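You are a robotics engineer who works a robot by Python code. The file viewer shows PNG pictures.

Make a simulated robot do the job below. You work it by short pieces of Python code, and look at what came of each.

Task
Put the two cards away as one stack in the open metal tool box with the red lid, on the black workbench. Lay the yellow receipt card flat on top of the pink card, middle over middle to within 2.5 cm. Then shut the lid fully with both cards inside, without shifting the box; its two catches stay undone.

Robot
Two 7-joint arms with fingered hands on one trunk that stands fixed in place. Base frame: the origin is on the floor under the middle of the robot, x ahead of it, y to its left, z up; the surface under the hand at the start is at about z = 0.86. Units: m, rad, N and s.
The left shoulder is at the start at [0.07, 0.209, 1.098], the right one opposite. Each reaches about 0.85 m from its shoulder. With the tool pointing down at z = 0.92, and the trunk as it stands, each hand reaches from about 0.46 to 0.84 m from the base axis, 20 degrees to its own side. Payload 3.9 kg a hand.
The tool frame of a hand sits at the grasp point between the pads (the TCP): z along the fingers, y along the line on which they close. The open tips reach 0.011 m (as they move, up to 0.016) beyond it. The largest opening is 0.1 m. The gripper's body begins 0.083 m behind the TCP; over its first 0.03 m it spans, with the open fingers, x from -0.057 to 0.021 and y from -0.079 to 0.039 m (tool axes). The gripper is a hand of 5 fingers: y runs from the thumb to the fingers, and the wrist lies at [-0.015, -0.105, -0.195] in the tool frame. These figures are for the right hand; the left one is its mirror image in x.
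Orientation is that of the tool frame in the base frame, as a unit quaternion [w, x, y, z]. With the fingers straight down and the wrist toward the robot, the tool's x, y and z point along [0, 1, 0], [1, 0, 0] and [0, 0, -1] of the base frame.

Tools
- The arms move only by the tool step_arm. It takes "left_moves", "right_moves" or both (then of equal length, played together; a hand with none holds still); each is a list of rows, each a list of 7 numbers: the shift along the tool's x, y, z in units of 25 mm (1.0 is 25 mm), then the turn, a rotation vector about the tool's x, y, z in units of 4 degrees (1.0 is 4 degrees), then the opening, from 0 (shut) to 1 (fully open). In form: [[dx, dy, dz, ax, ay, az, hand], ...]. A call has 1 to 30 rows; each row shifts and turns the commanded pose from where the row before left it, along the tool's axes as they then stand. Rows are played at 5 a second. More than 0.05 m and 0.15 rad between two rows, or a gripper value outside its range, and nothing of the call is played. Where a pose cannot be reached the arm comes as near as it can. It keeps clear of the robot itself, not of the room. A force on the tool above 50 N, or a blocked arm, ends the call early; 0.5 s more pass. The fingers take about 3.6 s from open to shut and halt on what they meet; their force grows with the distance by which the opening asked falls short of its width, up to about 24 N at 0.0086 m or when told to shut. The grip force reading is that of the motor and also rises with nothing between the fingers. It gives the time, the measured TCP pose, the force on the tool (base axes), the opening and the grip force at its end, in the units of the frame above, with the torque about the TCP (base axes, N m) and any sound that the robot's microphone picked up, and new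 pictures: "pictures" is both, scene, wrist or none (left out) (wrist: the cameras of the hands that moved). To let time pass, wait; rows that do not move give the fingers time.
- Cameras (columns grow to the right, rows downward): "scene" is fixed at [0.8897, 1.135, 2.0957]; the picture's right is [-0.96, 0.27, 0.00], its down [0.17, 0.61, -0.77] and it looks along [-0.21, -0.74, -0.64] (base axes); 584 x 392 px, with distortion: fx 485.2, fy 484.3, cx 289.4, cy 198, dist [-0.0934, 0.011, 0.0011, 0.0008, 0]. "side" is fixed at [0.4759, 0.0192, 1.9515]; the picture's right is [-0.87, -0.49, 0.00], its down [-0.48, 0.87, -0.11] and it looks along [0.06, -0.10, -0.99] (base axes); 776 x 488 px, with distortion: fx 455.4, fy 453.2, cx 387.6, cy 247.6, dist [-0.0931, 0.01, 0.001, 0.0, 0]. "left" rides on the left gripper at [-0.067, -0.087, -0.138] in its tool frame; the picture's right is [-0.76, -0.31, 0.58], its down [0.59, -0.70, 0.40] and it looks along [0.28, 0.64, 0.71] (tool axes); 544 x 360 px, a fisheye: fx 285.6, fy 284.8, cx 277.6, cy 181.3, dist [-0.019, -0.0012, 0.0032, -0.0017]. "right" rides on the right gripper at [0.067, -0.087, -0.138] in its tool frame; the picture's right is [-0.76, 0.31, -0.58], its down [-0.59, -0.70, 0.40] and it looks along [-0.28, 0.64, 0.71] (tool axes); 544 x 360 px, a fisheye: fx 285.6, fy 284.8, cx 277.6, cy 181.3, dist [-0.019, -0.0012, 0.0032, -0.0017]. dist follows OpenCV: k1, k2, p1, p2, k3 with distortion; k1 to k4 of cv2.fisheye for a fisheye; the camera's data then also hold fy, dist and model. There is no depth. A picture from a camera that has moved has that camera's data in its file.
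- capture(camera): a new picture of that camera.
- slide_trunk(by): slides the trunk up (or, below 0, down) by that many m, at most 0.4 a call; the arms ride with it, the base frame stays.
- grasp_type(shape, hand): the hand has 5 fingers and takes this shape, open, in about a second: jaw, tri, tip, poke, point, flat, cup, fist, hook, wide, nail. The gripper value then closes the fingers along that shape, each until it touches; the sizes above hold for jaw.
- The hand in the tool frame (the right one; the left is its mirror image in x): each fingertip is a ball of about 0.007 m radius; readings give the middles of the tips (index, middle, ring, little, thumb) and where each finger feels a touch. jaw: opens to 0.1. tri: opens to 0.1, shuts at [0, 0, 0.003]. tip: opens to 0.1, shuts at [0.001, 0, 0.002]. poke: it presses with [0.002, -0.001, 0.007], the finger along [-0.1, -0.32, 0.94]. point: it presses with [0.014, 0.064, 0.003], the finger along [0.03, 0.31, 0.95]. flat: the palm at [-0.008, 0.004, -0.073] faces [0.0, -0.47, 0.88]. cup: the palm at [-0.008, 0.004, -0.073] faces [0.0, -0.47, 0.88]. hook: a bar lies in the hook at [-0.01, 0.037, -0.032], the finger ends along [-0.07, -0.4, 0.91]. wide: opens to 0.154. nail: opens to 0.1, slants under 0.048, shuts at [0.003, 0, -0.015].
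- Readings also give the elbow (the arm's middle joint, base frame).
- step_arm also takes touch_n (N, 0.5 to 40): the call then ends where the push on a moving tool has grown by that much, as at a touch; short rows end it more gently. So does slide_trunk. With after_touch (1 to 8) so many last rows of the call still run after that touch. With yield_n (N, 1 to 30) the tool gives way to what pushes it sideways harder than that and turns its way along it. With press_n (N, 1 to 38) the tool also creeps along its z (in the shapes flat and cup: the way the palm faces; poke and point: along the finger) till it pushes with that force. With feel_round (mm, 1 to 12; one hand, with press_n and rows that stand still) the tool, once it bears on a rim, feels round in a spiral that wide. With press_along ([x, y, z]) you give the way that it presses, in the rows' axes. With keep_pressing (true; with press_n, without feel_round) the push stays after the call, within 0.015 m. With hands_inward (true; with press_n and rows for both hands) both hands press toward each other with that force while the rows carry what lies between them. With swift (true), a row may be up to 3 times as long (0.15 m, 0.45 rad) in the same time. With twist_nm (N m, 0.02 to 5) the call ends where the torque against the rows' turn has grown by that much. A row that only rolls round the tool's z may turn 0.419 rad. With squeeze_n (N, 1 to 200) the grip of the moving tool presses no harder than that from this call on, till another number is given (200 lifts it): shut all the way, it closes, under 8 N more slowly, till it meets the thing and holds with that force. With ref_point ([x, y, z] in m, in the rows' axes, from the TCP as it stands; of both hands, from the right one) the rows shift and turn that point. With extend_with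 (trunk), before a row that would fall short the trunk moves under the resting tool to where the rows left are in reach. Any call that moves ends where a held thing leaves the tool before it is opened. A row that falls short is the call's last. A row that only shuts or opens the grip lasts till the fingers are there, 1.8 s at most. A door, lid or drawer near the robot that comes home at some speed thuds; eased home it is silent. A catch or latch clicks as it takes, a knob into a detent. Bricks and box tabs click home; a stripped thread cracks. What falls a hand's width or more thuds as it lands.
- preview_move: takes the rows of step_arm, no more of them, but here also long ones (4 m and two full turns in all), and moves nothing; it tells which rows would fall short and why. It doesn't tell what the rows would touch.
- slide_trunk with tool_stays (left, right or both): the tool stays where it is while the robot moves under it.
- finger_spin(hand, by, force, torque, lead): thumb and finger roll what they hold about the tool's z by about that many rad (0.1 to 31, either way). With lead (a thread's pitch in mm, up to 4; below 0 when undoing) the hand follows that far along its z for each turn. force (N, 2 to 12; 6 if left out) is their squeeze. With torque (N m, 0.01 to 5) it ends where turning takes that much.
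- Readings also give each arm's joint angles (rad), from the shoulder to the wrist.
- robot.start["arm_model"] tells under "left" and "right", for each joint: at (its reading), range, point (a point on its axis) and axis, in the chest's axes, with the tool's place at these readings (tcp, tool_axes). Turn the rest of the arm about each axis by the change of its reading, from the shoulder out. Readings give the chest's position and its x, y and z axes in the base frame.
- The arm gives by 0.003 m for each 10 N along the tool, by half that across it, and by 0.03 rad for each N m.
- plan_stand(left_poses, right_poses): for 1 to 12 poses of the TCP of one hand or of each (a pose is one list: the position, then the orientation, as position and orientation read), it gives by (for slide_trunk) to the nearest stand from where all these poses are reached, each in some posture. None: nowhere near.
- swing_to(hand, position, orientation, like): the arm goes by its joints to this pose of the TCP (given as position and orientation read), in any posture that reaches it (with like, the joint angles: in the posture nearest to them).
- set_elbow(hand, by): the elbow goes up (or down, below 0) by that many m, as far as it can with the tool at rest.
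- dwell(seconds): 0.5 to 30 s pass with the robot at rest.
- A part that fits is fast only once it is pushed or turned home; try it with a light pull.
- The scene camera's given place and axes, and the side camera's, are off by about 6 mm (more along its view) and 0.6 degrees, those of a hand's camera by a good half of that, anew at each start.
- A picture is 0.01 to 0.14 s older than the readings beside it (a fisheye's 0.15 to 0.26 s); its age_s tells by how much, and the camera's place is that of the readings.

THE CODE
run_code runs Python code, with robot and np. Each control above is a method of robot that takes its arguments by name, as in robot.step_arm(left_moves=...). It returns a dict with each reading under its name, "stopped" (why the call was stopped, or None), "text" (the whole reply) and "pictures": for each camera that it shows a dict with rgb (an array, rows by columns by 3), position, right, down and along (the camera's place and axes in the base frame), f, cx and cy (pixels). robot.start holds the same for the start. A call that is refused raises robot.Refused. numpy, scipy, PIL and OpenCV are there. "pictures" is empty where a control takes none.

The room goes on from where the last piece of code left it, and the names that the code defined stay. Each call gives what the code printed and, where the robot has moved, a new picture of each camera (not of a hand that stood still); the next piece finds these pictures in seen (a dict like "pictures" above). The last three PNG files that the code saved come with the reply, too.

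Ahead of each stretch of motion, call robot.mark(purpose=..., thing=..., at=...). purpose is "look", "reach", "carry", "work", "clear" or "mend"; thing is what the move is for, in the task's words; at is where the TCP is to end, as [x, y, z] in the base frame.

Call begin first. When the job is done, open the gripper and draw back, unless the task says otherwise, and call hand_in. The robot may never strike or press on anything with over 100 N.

Request:
begin()

```text
The code runs in /workdir/runs/start0.
time_s: 0.0
left_position: [0.4989, 0.2499, 1.2802]
left_orientation: [0.0, 0.707, 0.707, -0.001]
left_force: [1.0, -0.4, -0.6]
left_moment: [0.01, 0.02, 0.01]
left_gripper_width: 0.0998
left_finger_force: 0.0
left_shape: jaw
left_fingertips: [[-0.0059, 0.0555, 0.0003], [0.0111, 0.0575, 0.0044], [0.0282, 0.0583, 0.0005], [0.0429, 0.0542, -0.0208], [0.0002, -0.0574, 0.0028]]
left_joint angles: [2.96, 0.78, 0.808, 1.492, -0.518, -1.737, 1.012]
left_elbow: [0.1304, 0.3953, 1.3099]
right_position: [0.5349, -0.2843, 1.2837]
right_orientation: [0.001, 0.707, 0.707, 0.0]
right_force: [-0.3, -0.3, 0.1]
right_moment: [0.01, -0.01, 0.02]
right_gripper_width: 0.0998
right_finger_force: 0.1
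right_shape: jaw
right_fingertips: [[0.006, 0.0547, 0.0006], [-0.0115, 0.0568, 0.0032], [-0.0282, 0.0573, 0.0002], [-0.0425, 0.0527, -0.0212], [0.0004, -0.0579, 0.003]]
right_joint angles: [2.96, 0.667, 0.607, 1.316, -0.419, -1.611, 0.77]
right_elbow: [0.1368, -0.3738, 1.3277]
trunk travel left (down, up): [-0.74, 0.1]
chest position: [0.0003, -0.0003, 1.0984]
chest axes: [[1.0, 0.0, 0.0], [0.0, 1.0, 0.0], [0.0, 0.0, 1.0]]
at 0 s; pictures: scene, right, left, side
```

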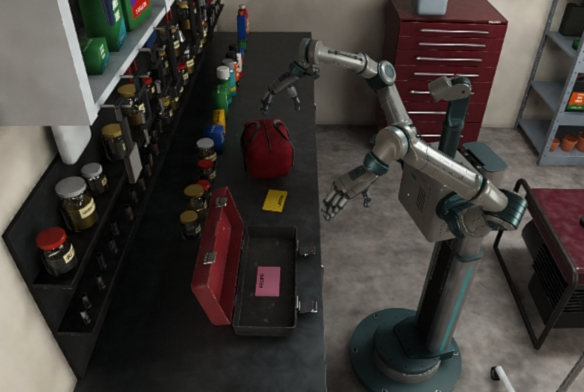

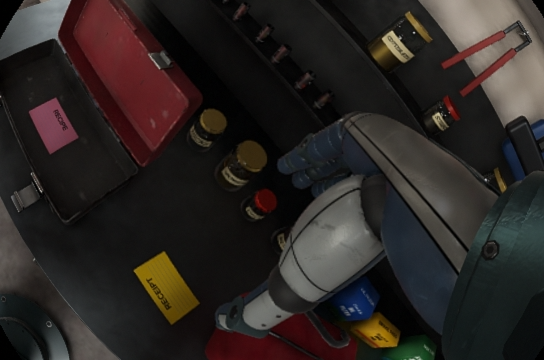

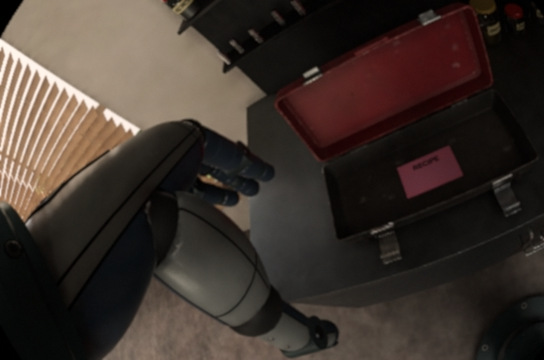

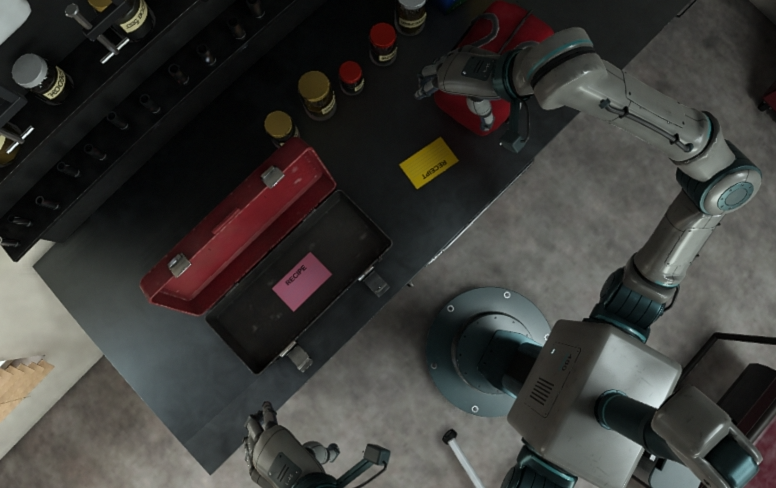

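```python
import cv2, json
from PIL import Image
S=robot.start
print(S.keys())
P=S['pictures']
for k,v in P.items():
    print(k,{a:(b if a!='rgb' else b.shape) for a,b in v.items()})
print(S['arm_model'])
def up(pic,box,s,name,gamma=0.7):
    im=pic['rgb'] if isinstance(pic,dict) else pic
    x0,y0,x1,y1=box
    c=im[y0:y1,x0:x1]
    c=cv2.resize(c,None,fx=s,fy=s,interpolation=cv2.INTER_CUBIC)
    c=(255*(c/255.)**gamma).astype(np.uint8)
    Image.fromarray(c).save(name)
up(P['side'],(120,110,420,390),4,'a.png')
up(P['side'],(350,60,570,280),5,'b.png')
up(P['scene'],(170,100,350,350),5,'c.png')
```

```text
dict_keys(['stopped', 'text', 'time_s', 'left_position', 'left_orientation', 'left_force', 'left_moment', 'left_gripper_width', 'left_finger_force', 'left_shape', 'left_fingertips', 'left_joint angles', 'left_elbow', 'right_position', 'right_orientation', 'right_force', 'right_moment', 'right_gripper_width', 'right_finger_force', 'right_shape', 'right_fingertips', 'right_joint angles', 'right_elbow', 'trunk travel left (down, up)', 'chest position', 'chest axes', 'pictures', 'arm_model'])
scene {'position': array([0.8897, 1.135 , 2.0957]), 'right': array([-0.9636,  0.2672,  0.    ]), 'down': array([ 0.1703,  0.6143, -0.7705]), 'along': array([-0.2059, -0.7425, -0.6375]), 'f': 485.2, 'cx': 289.4, 'cy': 198.0, 'fy': 484.3, 'dist': array([-0.0934,  0.011 ,  0.0011,  0.0008,  0.    ]), 'model': 'radial', 'age_s': 0.117, 'rgb': (392, 584, 3)}
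right {'position': array([ 0.4479, -0.219 ,  1.4221]), 'right': array([ 0.3085, -0.7563,  0.5769]), 'down': array([-0.7024, -0.5901, -0.3981]), 'along': array([ 0.6415, -0.2823, -0.7133]), 'f': 285.6, 'cx': 277.6, 'cy': 181.3, 'fy': 284.8, 'dist': array([-0.019 , -0.0012,  0.0032, -0.0017]), 'model': 'fisheye', 'age_s': 0.225, 'rgb': (360, 544, 3)}
left {'position': array([0.4133, 0.1826, 1.419 ]), 'right': array([-0.3068, -0.7567, -0.5773]), 'down': array([-0.703 ,  0.589 , -0.3985]), 'along': array([ 0.6416,  0.2836, -0.7127]), 'f': 285.6, 'cx': 277.6, 'cy': 181.3, 'fy': 284.8, 'dist': array([-0.019 , -0.0012,  0.0032, -0.0017]), 'model': 'fisheye', 'age_s': 0.178, 'rgb': (360, 544, 3)}
side {'position': array([0.4759, 0.0192, 1.9515]), 'right': array([-0.8728, -0.4881,  0.    ]), 'down': array([-0.4849,  0.8671, -0.1139]), 'along': array([ 0.0556, -0.0994, -0.9935]), 'f': 455.4, 'cx': 387.6, 'cy': 247.6, 'fy': 453.2, 'dist': array([-0.0931,  0.01  ,  0.001 ,  0.    ,  0.    ]), 'model': 'radial', 'age_s': 0.12, 'rgb': (488, 776, 3)}
{'left': {'at': [2.96008, 0.78051, 0.80774, 1.49313, -0.51801, -1.73608, 1.01264], 'range': [[-1.15192, 2.96706], [-0.40143, 2.56563], [-2.56563, 2.56563], [0.03491, 2.51327], [-2.86234, 2.86234], [-2.86234, 2.86234], [-3.00197, 3.00197]], 'point': [[0.07, 0.1395, 0.0], [0.07, 0.2087, 0.0], [0.0811, 0.2696, 0.0604], [0.1298, 0.3962, 0.2125], [0.2159, 0.3689, 0.2785], [0.3944, 0.2641, 0.3767], [0.4275, 0.2641, 0.3328]], 'axis': [[0.0, -1.0, 0.0], [-0.9836, 0.0, 0.1805], [-0.1283, -0.7036, -0.6989], [0.6231, 0.4911, -0.6088], [-0.7792, 0.4574, -0.4285], [-0.8876, -0.4586, -0.0427], [-0.6019, 0.0, 0.7986]], 'slides': [False, False, False, False, False, False, False], 'tcp': [0.4996, 0.2491, 0.1817], 'tool_axes': [[0.0, 1.0, 0.0], [1.0, 0.0, 0.0001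], [0.0001, 0.0, -1.0]]}, 'right': {'at': [2.96008, 0.66672, 0.6079, 1.31615, -0.41923, -1.61164, 0.76986], 'range': [[-1.15192, 2.96706], [-0.40143, 2.56563], [-2.56563, 2.56563], [0.03491, 2.51327], [-2.86234, 2.86234], [-2.86234, 2.86234], [-3.00197, 3.00197]], 'point': [[0.07, -0.1395, 0.0], [0.07, -0.2087, 0.0], [0.0822, -0.2622, 0.0668], [0.1367, -0.3736, 0.2286], [0.229, -0.3647, 0.2911], [0.4303, -0.3008, 0.3799], [0.4634, -0.3008, 0.3359]], 'axis': [[0.0, -1.0, 0.0], [0.9836, 0.0, -0.1805], [0.1419, -0.6184, 0.773], [-0.4701, 0.6451, 0.6024], [0.8788, 0.2786, 0.3874], [0.7824, -0.6216, -0.0367], [0.6018, 0.0, -0.7986]], 'slides': [False, False, False, False, False, False, False], 'tcp': [0.5355, -0.2858, 0.1849], 'tool_axes': [[-0.0001, 1.0, 0.0], [1.0, 0.0001, 0.0], [0.0, 0.0, -1.0]]}}
at 0 s; pictures: a.png, b.png, c.png
```

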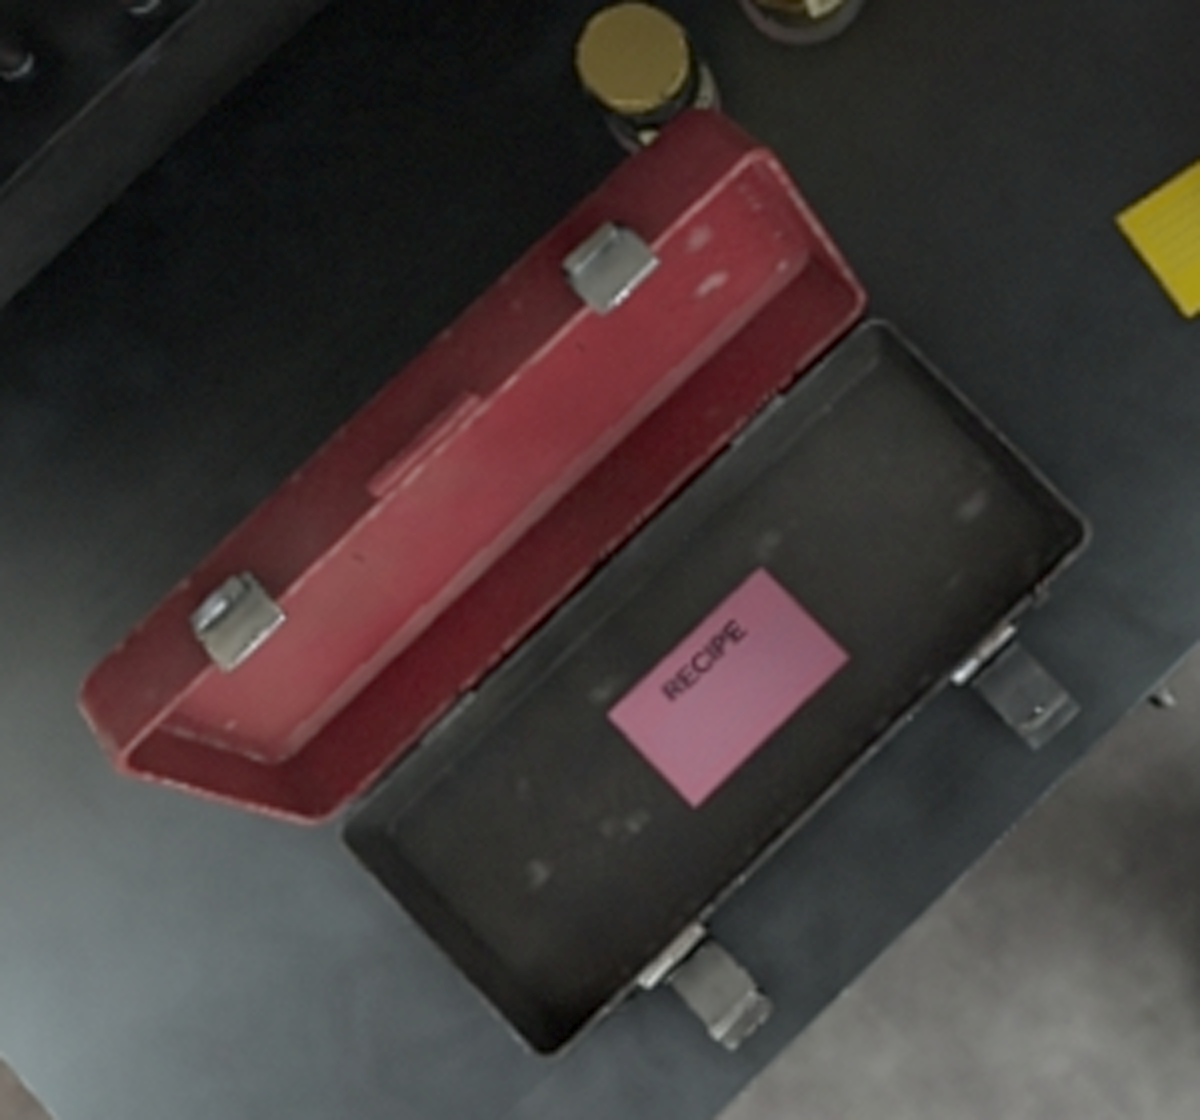

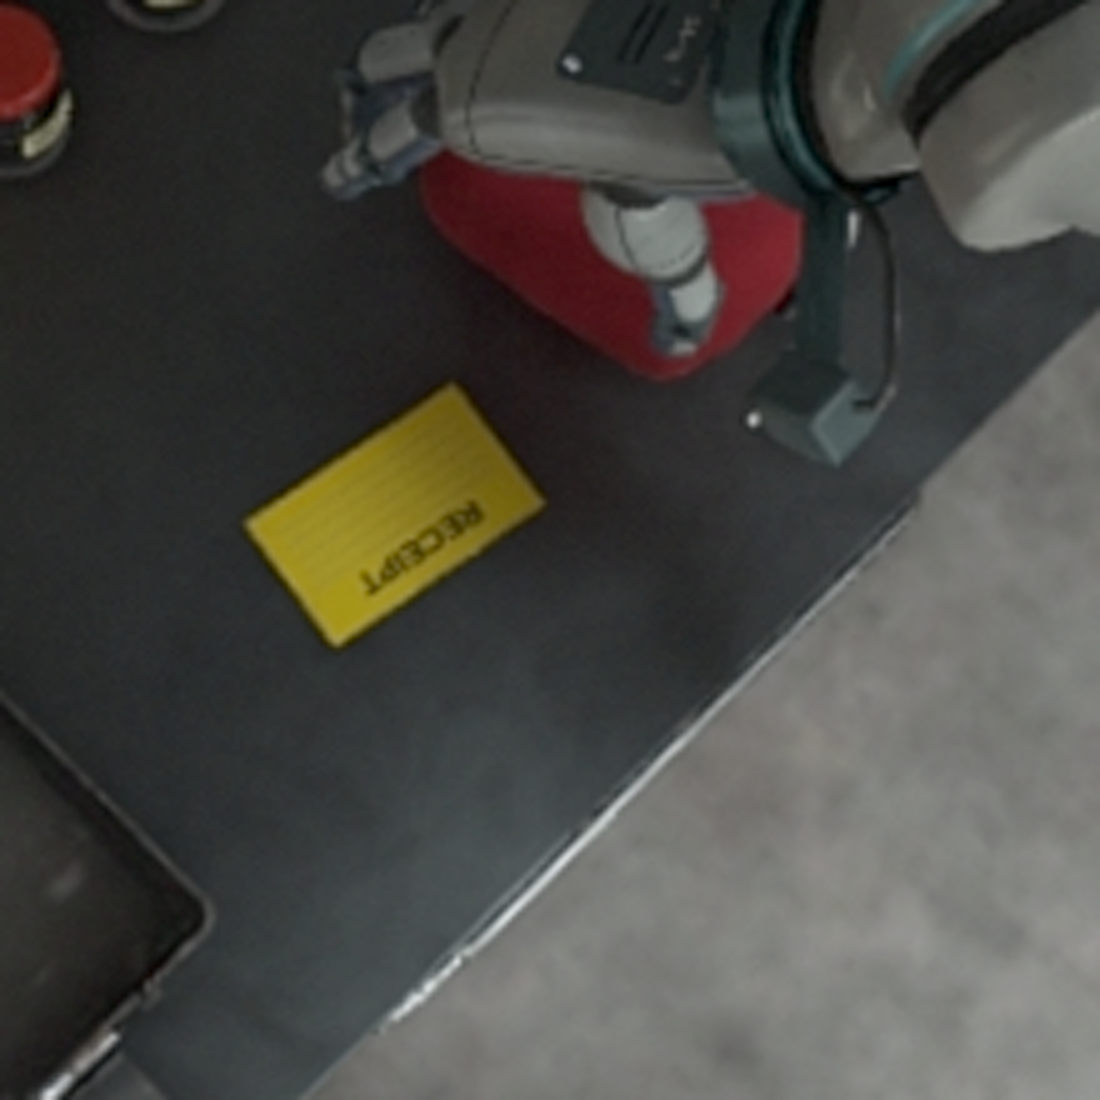

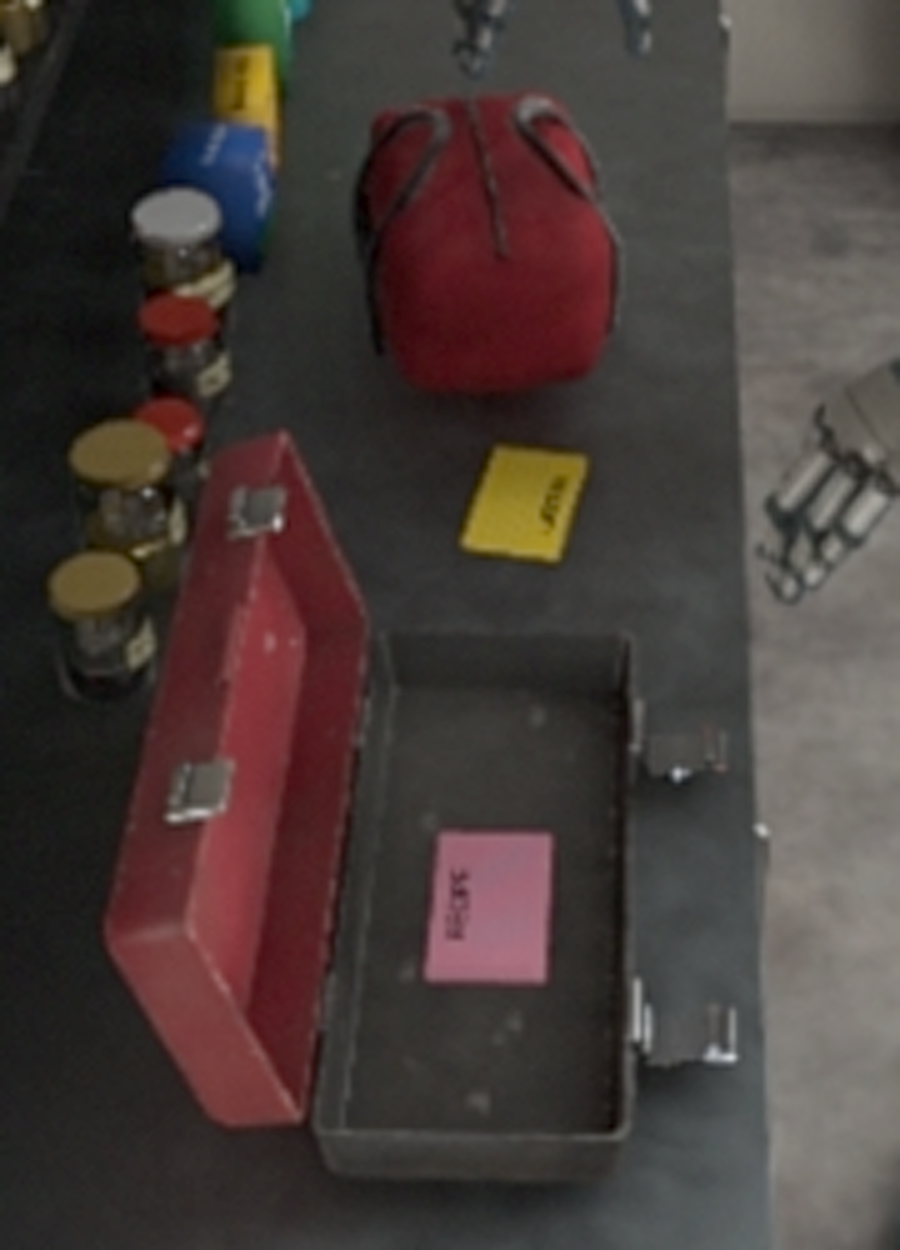

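```python
up(P['right'],(0,0,240,240),5,'a.png')
up(P['right'],(110,230,230,340),9,'b.png')
up(P['left'],(260,0,544,290),4,'c.png')
```

```text
at 0 s; pictures: a.png, b.png, c.png
```

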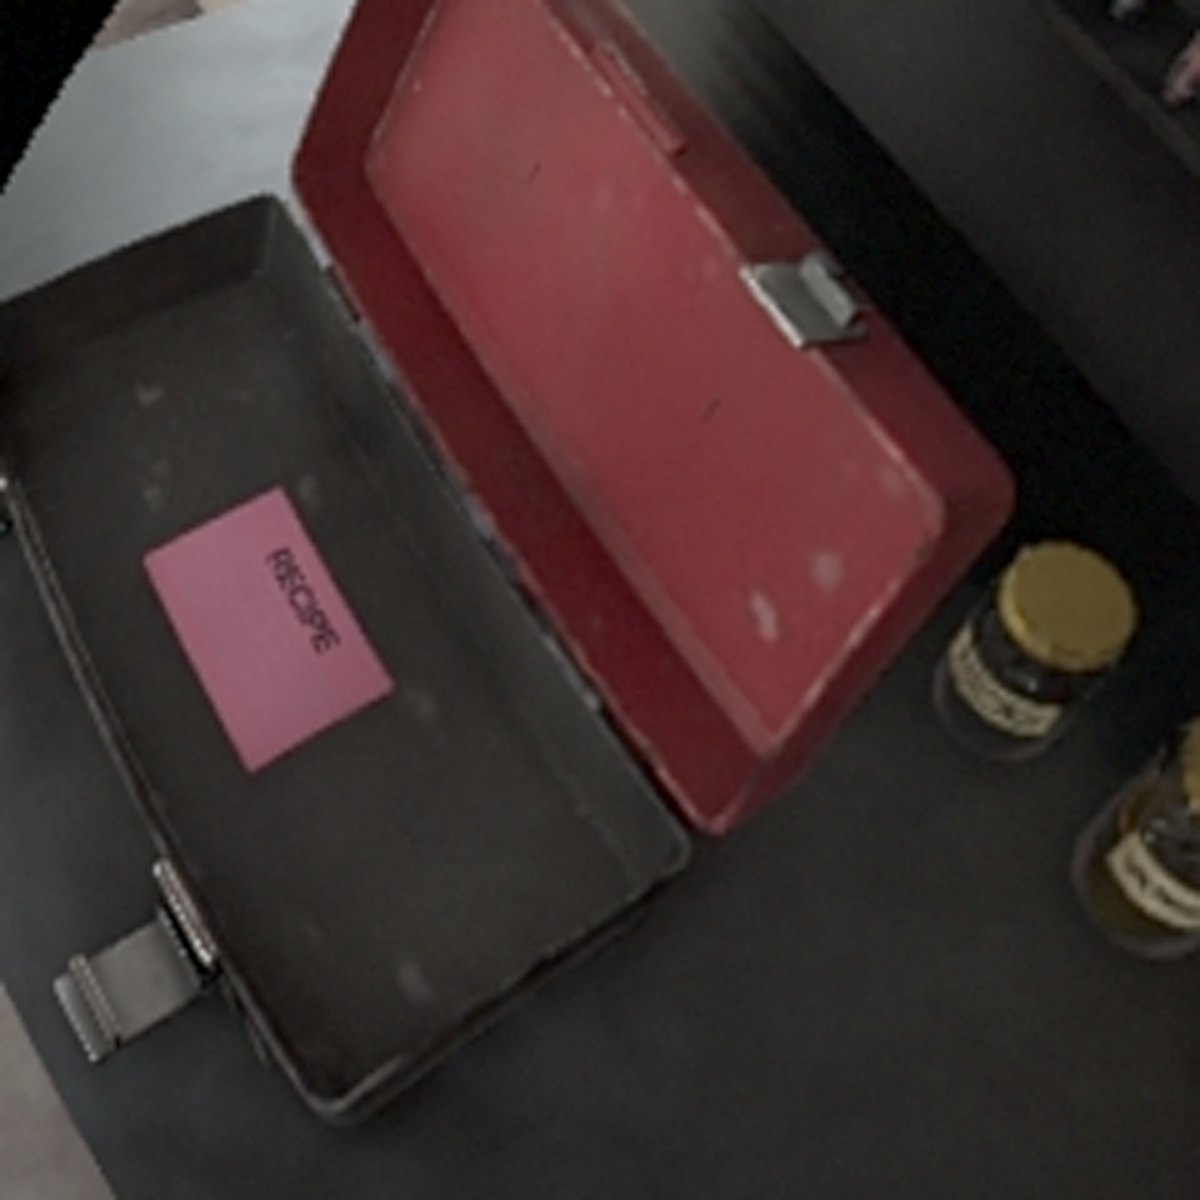

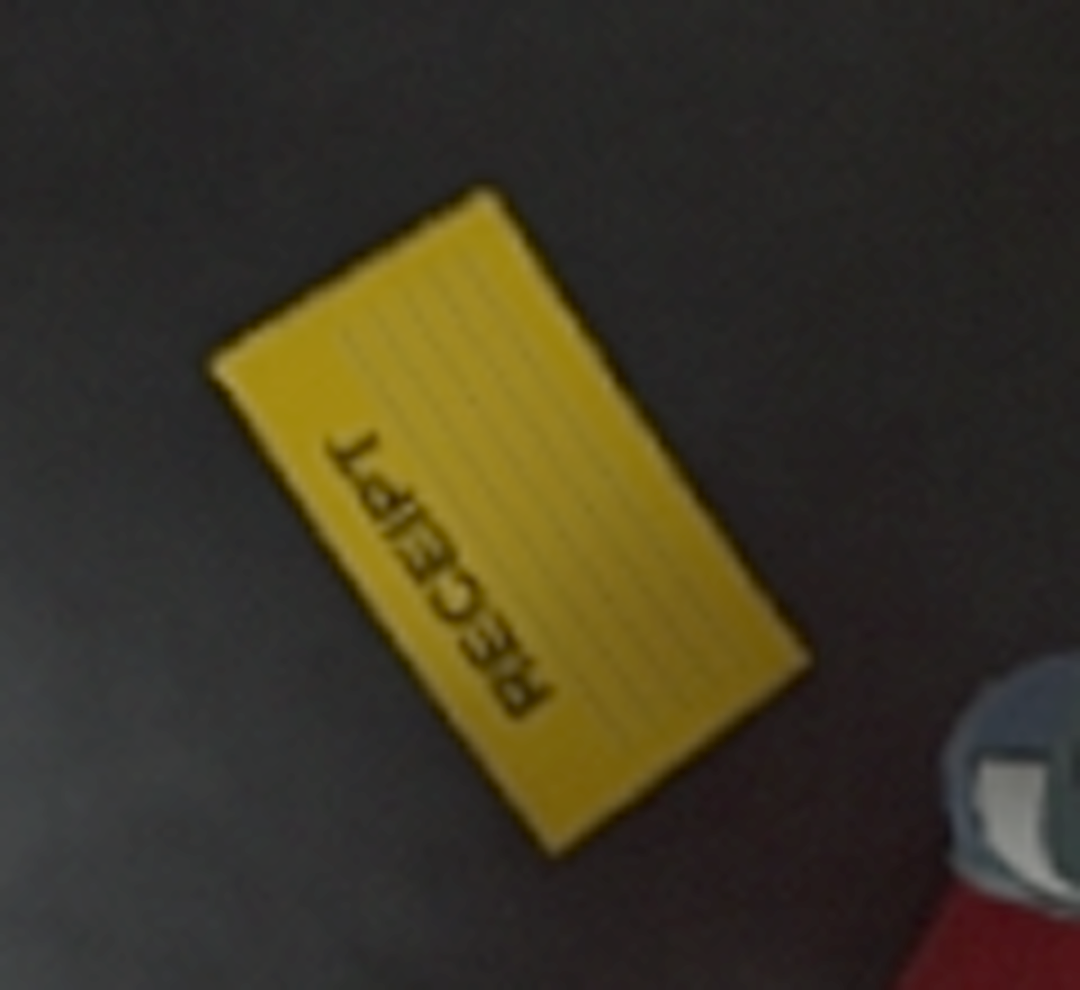

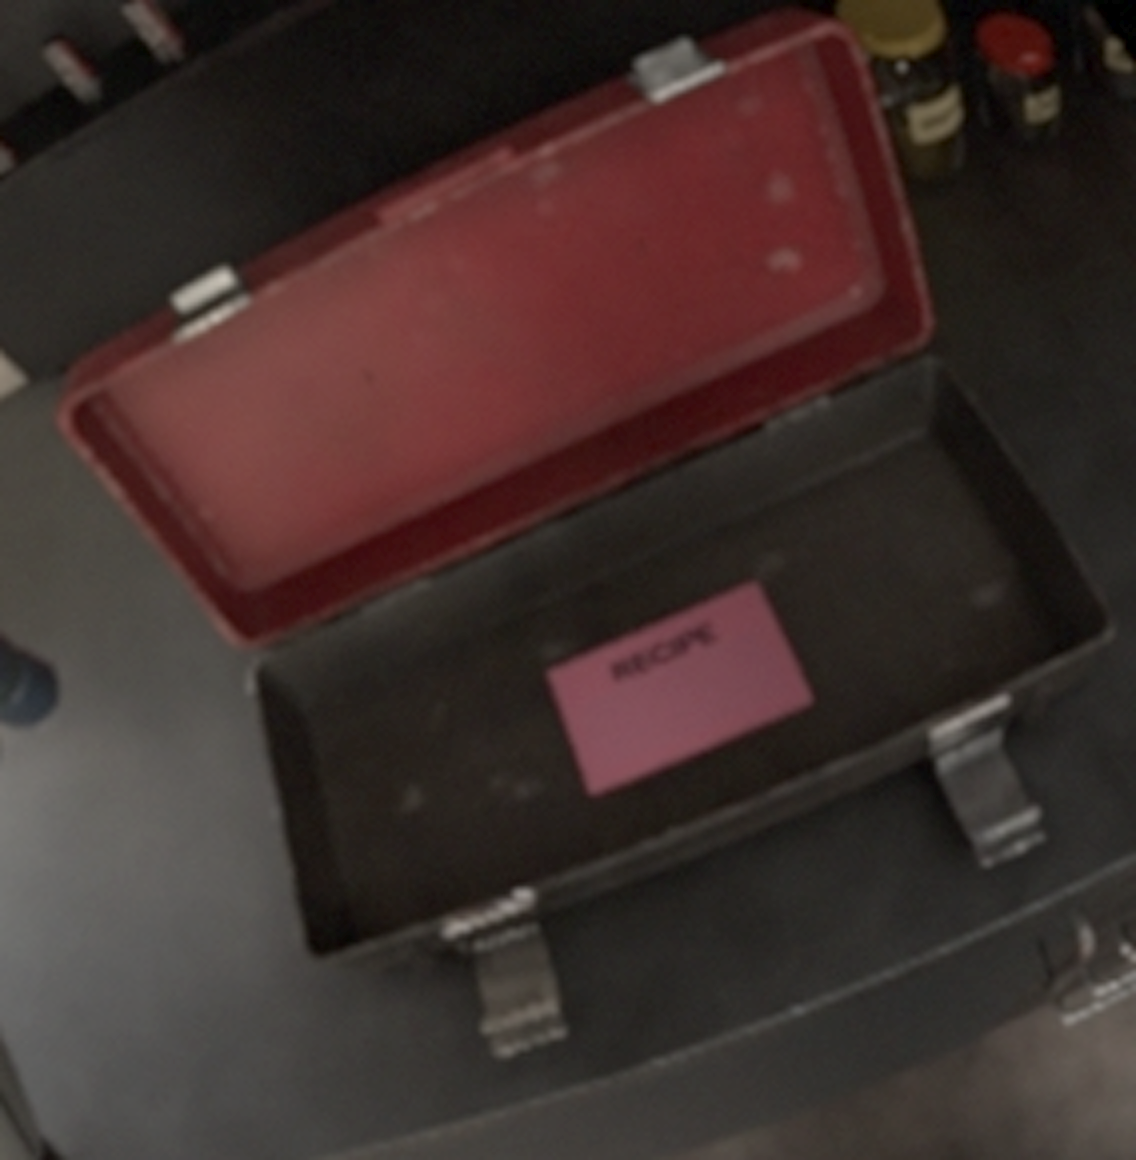

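```python
from scipy.spatial.transform import Rotation as Rot, Slerp
from scipy.optimize import least_squares
np.set_printoptions(precision=4,suppress=True,linewidth=160)
def Kof(p): return np.array([[p['f'],0,p['cx']],[0,p['fy'],p['cy']],[0,0,1.]])
def Rof(p):
    R=np.array([p['right'],p['down'],p['along']]).T
    u,s,vt=np.linalg.svd(R); return u@vt
def ray(p,uv):
    uv=np.array(uv,float).reshape(-1,1,2)
    if p['model']=='fisheye': n=cv2.fisheye.undistortPoints(uv,Kof(p),np.array(p['dist'],float))
    else: n=cv2.undistortPointsIter(uv,Kof(p),np.array(p['dist'],float),None,None,(3,50,1e-9)) if hasattr(cv2,'undistortPointsIter') else cv2.undistortPoints(uv,Kof(p),np.array(p['dist'],float))
    n=n.reshape(-1,2); d=np.c_[n,np.ones(len(n))]@Rof(p).T
    d/=np.linalg.norm(d,axis=1)[:,None]
    return d if len(d)>1 else d[0]
def proj(p,X):
    X=np.array(X,float).reshape(-1,3); c=(X-p['position'])@Rof(p)
    if p['model']=='fisheye':
        r=np.hypot(c[:,0],c[:,1]); th=np.arctan2(r,c[:,2]); k=p['dist']
        td=th*(1+k[0]*th**2+k[1]*th**4+k[2]*th**6+k[3]*th**8)
        uv=np.c_[p['f']*td*c[:,0]/r+p['cx'],p['fy']*td*c[:,1]/r+p['cy']]
    else: uv=cv2.projectPoints(c,np.zeros(3),np.zeros(3),Kof(p),np.array(p['dist'],float))[0].reshape(-1,2)
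    return uv if len(uv)>1 else uv[0]
def onz(p,uv,z):
    d=ray(p,uv); o=np.array(p['position'])
    if d.ndim==1: return o+d*(z-o[2])/d[2]
    return o+d*((z-o[2])/d[:,2])[:,None]
def tri(obs):
    A=np.zeros((3,3));b=np.zeros(3)
    for p,uv in obs:
        d=ray(p,uv);M=np.eye(3)-np.outer(d,d);A+=M;b+=M@p['position']
    X=np.linalg.solve(A,b)
    return X,[np.round(proj(p,X)-uv,1) for p,uv in obs]
def px(box0,s,u,v): return np.array([box0[0]+(u+.5)/s-.5,box0[1]+(v+.5)/s-.5])
sa=lambda u,v:('side',px((120,110),4,u,v))
sb=lambda u,v:('side',px((350,60),5,u,v))
sc=lambda u,v:('scene',px((170,100),5,u,v))
ra=lambda u,v:('right',px((0,0),5,u,v))
rb=lambda u,v:('right',px((110,230),9,u,v))
lc=lambda u,v:('left',px((260,0),4,u,v))
F={
'y_farleft':[sb(244,524),sc(460,548),rb(487,184)],
'y_farright':[sb(454,381),sc(497,446),rb(814,658)],
'y_nearright':[sb(547,503),sc(590,455),rb(555,859)],
'y_nearleft':[sb(336,649),sc(558,562),rb(206,367)],
'p_farleft':[sa(607,714),sc(424,980),ra(280,486),lc(546,670)],
'p_farright':[sa(763,567),sc(439,831),ra(395,688),lc(757,581)],
'p_nearright':[sa(851,657),sc(552,833),ra(253,773),lc(814,704)],
'p_nearleft':[sa(696,808),sc(548,983),ra(143,558),lc(591,797)],
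'rim_farleft':[sa(340,832),sc(316,1131),ra(270,195),lc(255,660)],
'rim_farright':[sa(880,318),sc(378,633),ra(692,860),lc(938,358)],
'rim_nearright':[sa(1092,530),sc(630,635),ra(335,1115),lc(1114,632)],
'rim_nearleft':[sa(545,1058),sc(626,1138),lc(312,958)],
'lid_topleft':[sa(120,766),sc(188,932),lc(62,415)],
'lid_topright':[sa(762,150),sc(286,434),ra(942,510),lc(848,28)],
'lid_botleft':[sa(322,822),sc(302,1120),ra(294,175),lc(245,648)],
'lid_botright':[sa(866,300),sc(368,620),ra(716,834),lc(932,335)],
'lid_topleft_back':[sa(80,700),sc(106,930)],
'lid_topright_back':[sa(700,106),sc(215,445),ra(1016,492)],
'spot1':[sa(538,873),sc(479,1102),ra(148,393),lc(412,797)],
'spot2':[sa(972,503),sc(537,715),ra(411,980),lc(987,594)],
'lidspot1':[sa(710,284),ra(765,615),lc(785,260)],
'lidspot2':[sa(698,238),ra(826,570),lc(779,187)],
'catchR_tip1':[sa(1079,706),ra(97,1060),lc(1044,838)],
'catchR_tip2':[sa(1036,748),ra(55,982),lc(985,866)],
'catchL_tip1':[sa(772,1012),lc(566,1036)],
'catchL_tip2':[sa(732,1050),lc(498,1056)],
'keepR1':[sa(658,262),ra(800,346),lc(724,68)],
'keepR2':[sa(606,311),ra(742,270),lc(655,102)],
}
for k,o in F.items():
    X,r=tri([(P[c],uv) for c,uv in o]); print(k,X,r)
```

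```text
y_farleft [ 0.6157 -0.2798  0.8545] [array([-1.2,  2.2]), array([-1.3, -0.9]), array([-0. ,  2.6])]
y_farright [ 0.559  -0.3973  0.8542] [array([-0.8,  2.3]), array([-1.7, -0.8]), array([-0.2,  2.6])]
y_nearright [ 0.4881 -0.3643  0.8537] [array([-0.6,  2.3]), array([-1.5, -0.5]), array([0.2, 2.4])]
y_nearleft [ 0.5447 -0.2473  0.8497] [array([-0.9,  2.3]), array([-1.3, -0.7]), array([0.4, 2.3])]
p_farleft [0.7331 0.1368 0.8617] [array([-1.2,  1.6]), array([-0.9, -1.4]), array([0.1, 2.4]), array([-1. ,  0.7])]
p_farright [0.6953 0.0129 0.8627] [array([-0.9,  1.3]), array([-0.8, -1.5]), array([-0. ,  2.7]), array([-1.6,  0.8])]
p_nearright [0.6215 0.0344 0.8611] [array([-0.9,  1.5]), array([-1. , -1.3]), array([-0.4,  3.4]), array([-2. ,  0.1])]
p_nearleft [0.6576 0.1588 0.8599] [array([-1. ,  1.6]), array([-1.3, -1.4]), array([-0.7,  3.1]), array([-1.6,  0.2])]
rim_farleft [0.8245 0.2675 0.9078] [array([-1.5,  1.3]), array([-0.9, -1.6]), array([0.2, 1.6]), array([-0.4,  1.4])]
rim_farright [ 0.7016 -0.1485  0.9064] [array([-1.,  1.]), array([-0.6, -1.7]), array([0.3, 2.3]), array([-1.5,  1.6])]
rim_nearright [ 0.5294 -0.0989  0.905 ] [array([-0.3,  1.6]), array([-1.3, -1.4]), array([-0.5,  3.7]), array([-2.4,  0.6])]
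rim_nearleft [0.652  0.3186 0.9003] [array([0.4, 1.7]), array([-1.7, -0.4]), array([0.7, 0.7])]
lid_topleft [0.8777 0.2523 1.0851] [array([-1.3,  0.9]), array([-0.9, -1.3]), array([1.3, 1.8])]
lid_topright [ 0.7525 -0.1614  1.0938] [array([-0.8,  2.5]), array([-1.1, -2.6]), array([-0.6,  3.8]), array([-2. ,  1.2])]
lid_botleft [0.8331 0.2652 0.9161] [array([-1.1,  1.2]), array([-1.4, -1.1]), array([-1.4,  2. ]), array([-0.3, -0.3])]
lid_botright [ 0.7094 -0.1512  0.919 ] [array([-0.4,  1.6]), array([-1.1, -1.8]), array([-0.1,  2.8]), array([-1.9,  0.9])]
lid_topleft_back [0.9182 0.235  1.0736] [array([-0.3, -0.4]), array([0.3, 0.1])]
lid_topright_back [ 0.7983 -0.1708  1.0793] [array([-1.2,  1.4]), array([-0.3, -0.8]), array([0. , 1.6])]
spot1 [0.7211 0.239  0.86  ] [array([-1. ,  1.4]), array([-0.9, -1.2]), array([-0.2,  2.3]), array([-1.2,  0.3])]
spot2 [ 0.6026 -0.0815  0.8607] [array([-0.4,  2.1]), array([-1. , -1.6]), array([0.8, 2.9]), array([-2.1,  0.9])]
lidspot1 [ 0.7811 -0.1121  0.9603] [array([0.2, 0.9]), array([0.2, 1. ]), array([-0.9, -1. ])]
lidspot2 [ 0.7881 -0.1256  0.9993] [array([0.1, 1. ]), array([0.6, 0.6]), array([-0.5, -0.5])]
catchR_tip1 [ 0.486  -0.0077  0.899 ] [array([0.1, 1. ]), array([-0.7,  2.4]), array([-1.4, -2.7])]
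catchR_tip2 [0.4953 0.025  0.9019] [array([0.4, 1. ]), array([-0.8,  2.3]), array([-1.7, -2.8])]
catchL_tip1 [0.5561 0.2334 0.8669] [array([ 0.7, -0.4]), array([-0.9,  0. ])]
catchL_tip2 [0.5666 0.2664 0.8644] [array([ 0., -0.]), array([-0.,  0.])]
keepR1 [ 0.7627 -0.0897  1.1096] [array([0.2, 0.8]), array([0.6, 0.5]), array([-0.5, -0.5])]
keepR2 [ 0.7733 -0.0549  1.1086] [array([-0.7,  1.6]), array([0.4, 1.4]), array([-0. , -1.3])]
at 0 s; pictures: none, as the robot has not moved
```

```python
cams=['side','scene','right','left']
def adj(p,d):
    q=dict(p); R=Rof(p)
    q['position']=np.array(p['position'])+R@d[:3]
    R2=R@Rot.from_rotvec(d[3:]).as_matrix()
    q['right'],q['down'],q['along']=R2.T
    return q
keys=[k for k in F if len(F[k])>=3 and 'back' not in k]
X0=np.array([tri([(P[c],uv) for c,uv in F[k]])[0] for k in keys])
def res(v):
    D=v[:24].reshape(4,6);X=v[24:].reshape(-1,3);r=[]
    Q={c:adj(P[c],D[i]) for i,c in enumerate(cams)}
    for k,x in zip(keys,X):
        sg=0.3 if k[:2] in('y_','p_') or 'spot' in k else 0.8
        for c,uv in F[k]: r+=list((proj(Q[c],x)-uv)/sg)
    zy=X[:4,2]; r+=list((zy-zy.mean())/0.0005); zp=X[4:8,2]; r+=list((zp-zp.mean())/0.0005)
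    for i in range(4):
        s=1 if i<2 else .55
        r+=list(D[i,:3]/(np.array([.004,.004,.006])*s))+list(D[i,3:]/(np.radians(.4)*s))
    return np.array(r)
sol=least_squares(res,np.r_[np.zeros(24),X0.ravel()],loss='soft_l1')
D=dict(zip(cams,sol.x[:24].reshape(4,6))); print(D)
Q={c:adj(P[c],D[c]) for c in cams}
W={}
for k,o in F.items():
    X,r=tri([(Q[c],uv) for c,uv in o]); W[k]=X; print(k,X,np.abs(r).max())
def topview(p,z,xr,yr,res=0.001,name='top.png',gamma=.6,grid=True):
    xs=np.arange(xr[1],xr[0],-res); ys=np.arange(yr[1],yr[0],-res)
    XX,YY=np.meshgrid(xs,ys,indexing='ij')
    uv=proj(p,np.c_[XX.ravel(),YY.ravel(),np.full(XX.size,z)]).reshape(*XX.shape,2).astype(np.float32)
    im=cv2.remap(p['rgb'],uv[...,0],uv[...,1],cv2.INTER_CUBIC)
    im=(255*(im/255.)**gamma).astype(np.uint8)
    if grid:
        for x in np.arange(np.ceil(xr[0]*10)/10,xr[1],.1):
            r=int((xr[1]-x)/res); cv2.line(im,(0,r),(im.shape[1],r),(0,160,160),1); cv2.putText(im,'%.1f'%x,(2,r-2),0,.5,(0,255,255))
        for y in np.arange(np.ceil(yr[0]*10)/10,yr[1],.1):
            c=int((yr[1]-y)/res); cv2.line(im,(c,0),(c,im.shape[0]),(0,160,160),1); cv2.putText(im,'%.1f'%y,(c+2,14),0,.5,(0,255,255))
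    if name: Image.fromarray(im).save(name)
    return im
topview(Q['side'],.858,(.2,1.1),(-.75,.6),name='a.png');
topview(Q['scene'],.858,(.2,1.1),(-.75,.6),name='b.png');
up(P['scene'],(0,0,584,392),2,'c.png',.55)
```

```text
{'side': array([-0.003 ,  0.0028, -0.0025, -0.0022, -0.0008,  0.0019]), 'scene': array([ 0.0002, -0.0016,  0.0023,  0.0017, -0.0034, -0.004 ]), 'right': array([ 0.0005,  0.0025, -0.0015, -0.0003, -0.    , -0.0012]), 'left': array([-0.0007, -0.0003,  0.0082, -0.0007, -0.0024,  0.0017])}
y_farleft [ 0.6165 -0.2791  0.857 ] 0.2
y_farright [ 0.56   -0.3959  0.8579] 0.2
y_nearright [ 0.4893 -0.3622  0.8591] 0.2
y_nearleft [ 0.5455 -0.2463  0.8535] 0.3
p_farleft [0.7338 0.1389 0.864 ] 0.3
p_farright [0.6966 0.0153 0.8641] 0.2
p_nearright [0.6228 0.0367 0.8634] 0.6
p_nearleft [0.6585 0.1607 0.863 ] 0.4
rim_farleft [0.8247 0.2691 0.9101] 1.0
rim_farright [ 0.7037 -0.1465  0.9056] 0.6
rim_nearright [ 0.5313 -0.0966  0.9061] 0.7
rim_nearleft [0.6531 0.3204 0.91  ] 0.8
lid_topleft [0.8781 0.2548 1.0885] 0.4
lid_topright [ 0.7557 -0.1598  1.0914] 1.6
lid_botleft [0.8334 0.2668 0.9183] 1.0
lid_botright [ 0.7116 -0.1492  0.918 ] 0.2
lid_topleft_back [0.9187 0.2386 1.0817] 1.1
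lid_topright_back [ 0.8004 -0.1703  1.0791] 0.8
spot1 [0.7215 0.2405 0.8632] 0.3
spot2 [ 0.6043 -0.0791  0.8618] 0.7
lidspot1 [ 0.7868 -0.1094  0.9505] 0.1
lidspot2 [ 0.7939 -0.1231  0.99  ] 0.3
catchR_tip1 [ 0.4878 -0.0037  0.889 ] 0.4
catchR_tip2 [0.4971 0.0294 0.8924] 0.7
catchL_tip1 [0.5557 0.2359 0.8875] 1.2
catchL_tip2 [0.5661 0.268  0.8842] 0.6
keepR1 [ 0.7679 -0.0865  1.1022] 0.2
keepR2 [ 0.7783 -0.0512  1.1017] 0.8
at 0 s; pictures: a.png, b.png, c.png
```

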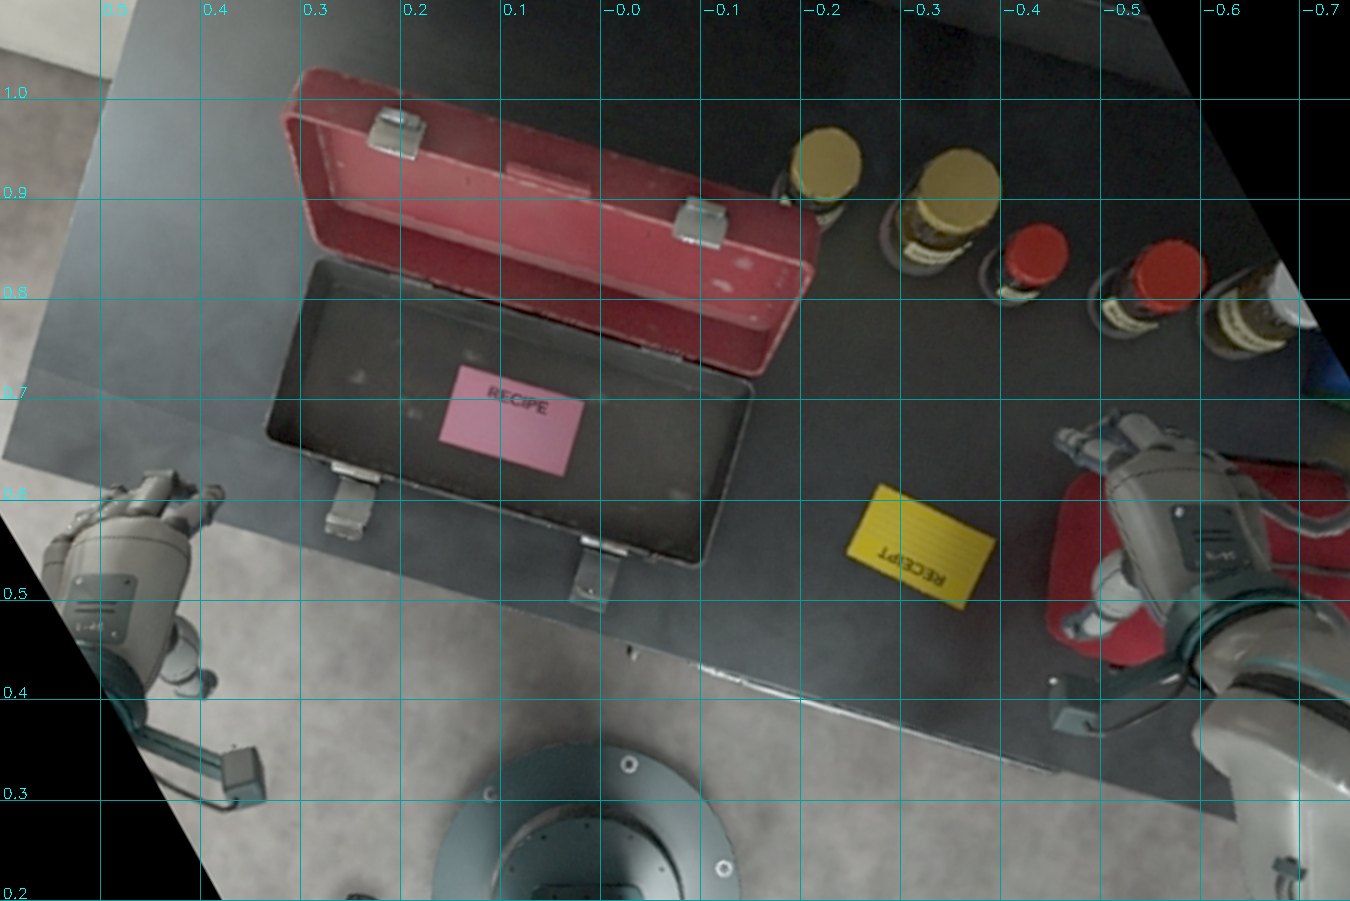

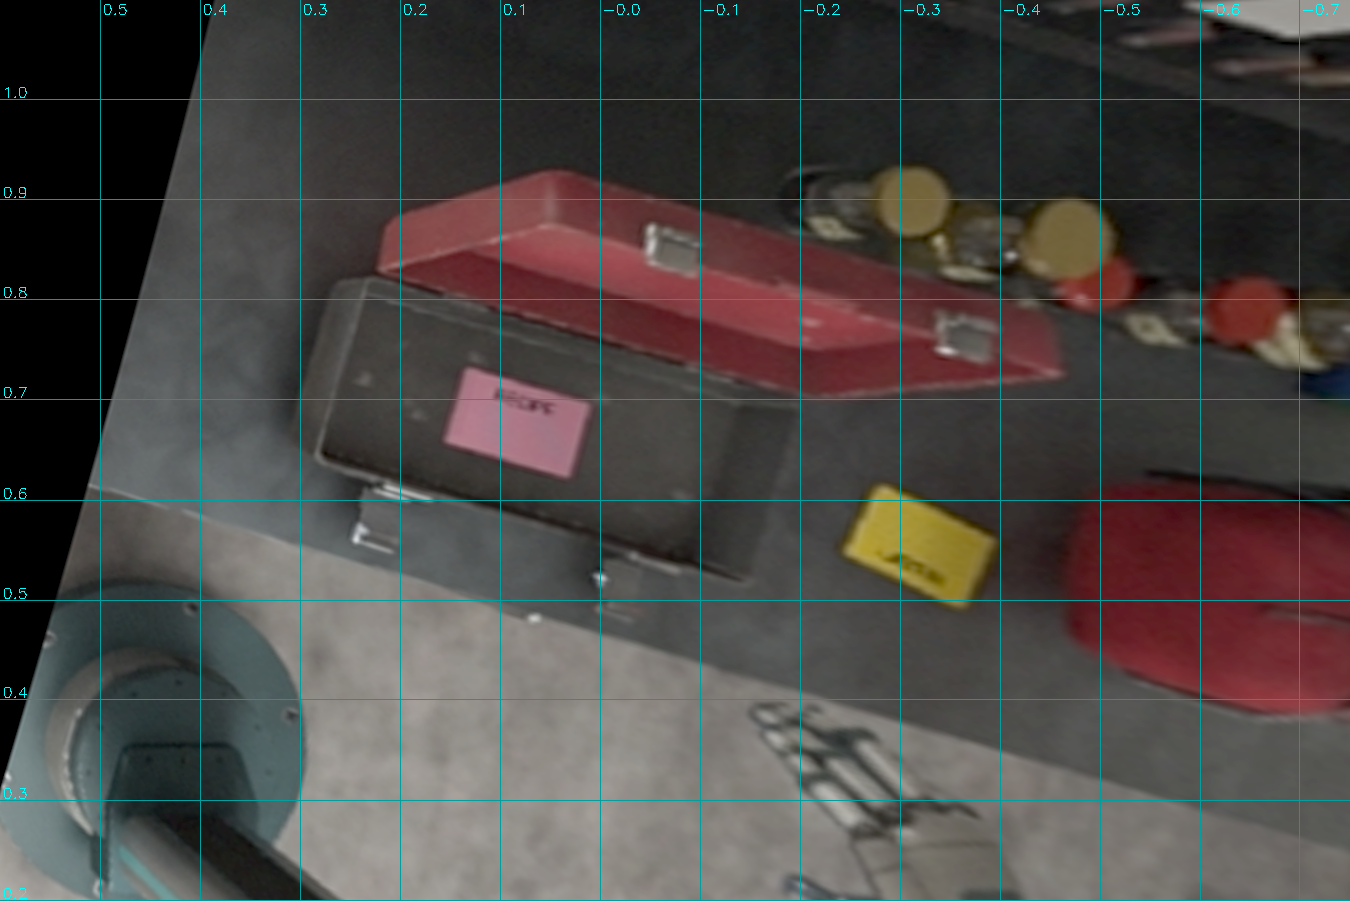

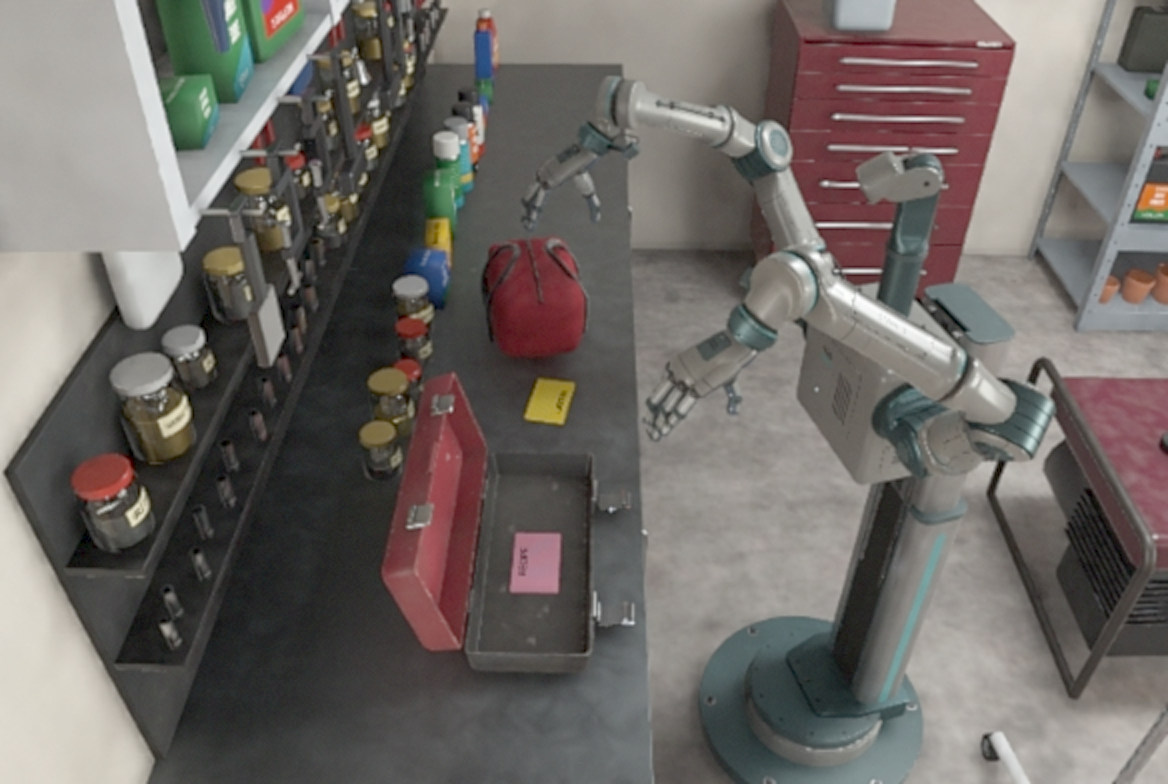

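```python
up(P['left'],(470,200,544,290),12,'a.png',.55)
up(P['side'],(380,140,560,310),6,'b.png',.6)
up(P['right'],(0,200,160,360),7,'c.png',.6)
def quat2R(q): return Rot.from_quat([q[1],q[2],q[3],q[0]]).as_matrix()
def R2quat(R):
    q=Rot.from_matrix(R).as_quat(); return [float(q[3]),float(q[0]),float(q[1]),float(q[2])]
def ori(yaw,pitch,roll=0):
    # tool z: heading yaw, pitch below the horizon; tool y up/forward at roll 0
    y,p=np.radians([yaw,pitch])
    h=np.array([np.cos(y),np.sin(y),0]); Z=np.array([0,0,1.])
    z=h*np.cos(p)-Z*np.sin(p); yy=h*np.sin(p)+Z*np.cos(p)
    return np.c_[np.cross(yy,z),yy,z]@Rot.from_rotvec([0,0,np.radians(roll)]).as_matrix()
def torows(p0,R0,poses):
    rows=[]
    for p,R,g in poses:
        rows.append([float(a) for a in list(R0.T@(np.array(p)-p0)/.025)+list(np.degrees(Rot.from_matrix(R0.T@R).as_rotvec())/4)+[g]])
        p0,R0=np.array(p,float),R
    return rows
cur=S
def pose(h): return np.array(cur[h+'_position']),quat2R(cur[h+'_orientation'])
p0,R0=pose('right')
wps=[([.565,-.325,.92],ori(-10,90),.2),([.565,-.325,.87],ori(-10,90),.2),([.41,-.28,.87],ori(5,90),.2),([.39,-.275,.90],ori(5,85),.3),([.33,-.27,.88],ori(-10,30),.3),([.33,-.265,.86],ori(-10,8),.3),([.37,-.27,.86],ori(-10,8),.3),
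([.37,-.27,.95],ori(-10,20),0),([.55,-.05,1.02],ori(-16,50),0),([.68,.088,.97],ori(-16,55),0),([.68,.088,.915],ori(-16,55),0)]
r=robot.preview_move(right_moves=torows(p0,R0,wps)); print(r)
```

```text
{'stopped': None, 'text': 'right hand would fall short: row 4, 5, 6, 7, 8, 9, 10 (row 4: joint 4 at its end (1 is at the shoulder); short by 0.033 m and 0.087 rad; another posture of the arm reaches the last pose; with extend_with the robot looks for a place from which the rows are in reach)\nright fingertips at the last pose, as now bent (base frame): [[0.725, 0.08, 0.946], [0.724, 0.063, 0.944], [0.717, 0.047, 0.947], [0.698, 0.037, 0.962], [0.636, 0.1, 0.879]]', 'right hand would fall short': 'row 4, 5, 6, 7, 8, 9, 10 (row 4: joint 4 at its end (1 is at the shoulder); short by 0.033 m and 0.087 rad; another posture of the arm reaches the last pose; with extend_with the robot looks for a place from which the rows are in reach)', 'right fingertips at the last pose, as now bent (base frame)': [[0.725, 0.08, 0.946], [0.724, 0.063, 0.944], [0.717, 0.047, 0.947], [0.698, 0.037, 0.962], [0.636, 0.1, 0.879]], 'pictures': {}}
at 0 s; pictures: scene, side, a.png, b.png, c.png
```

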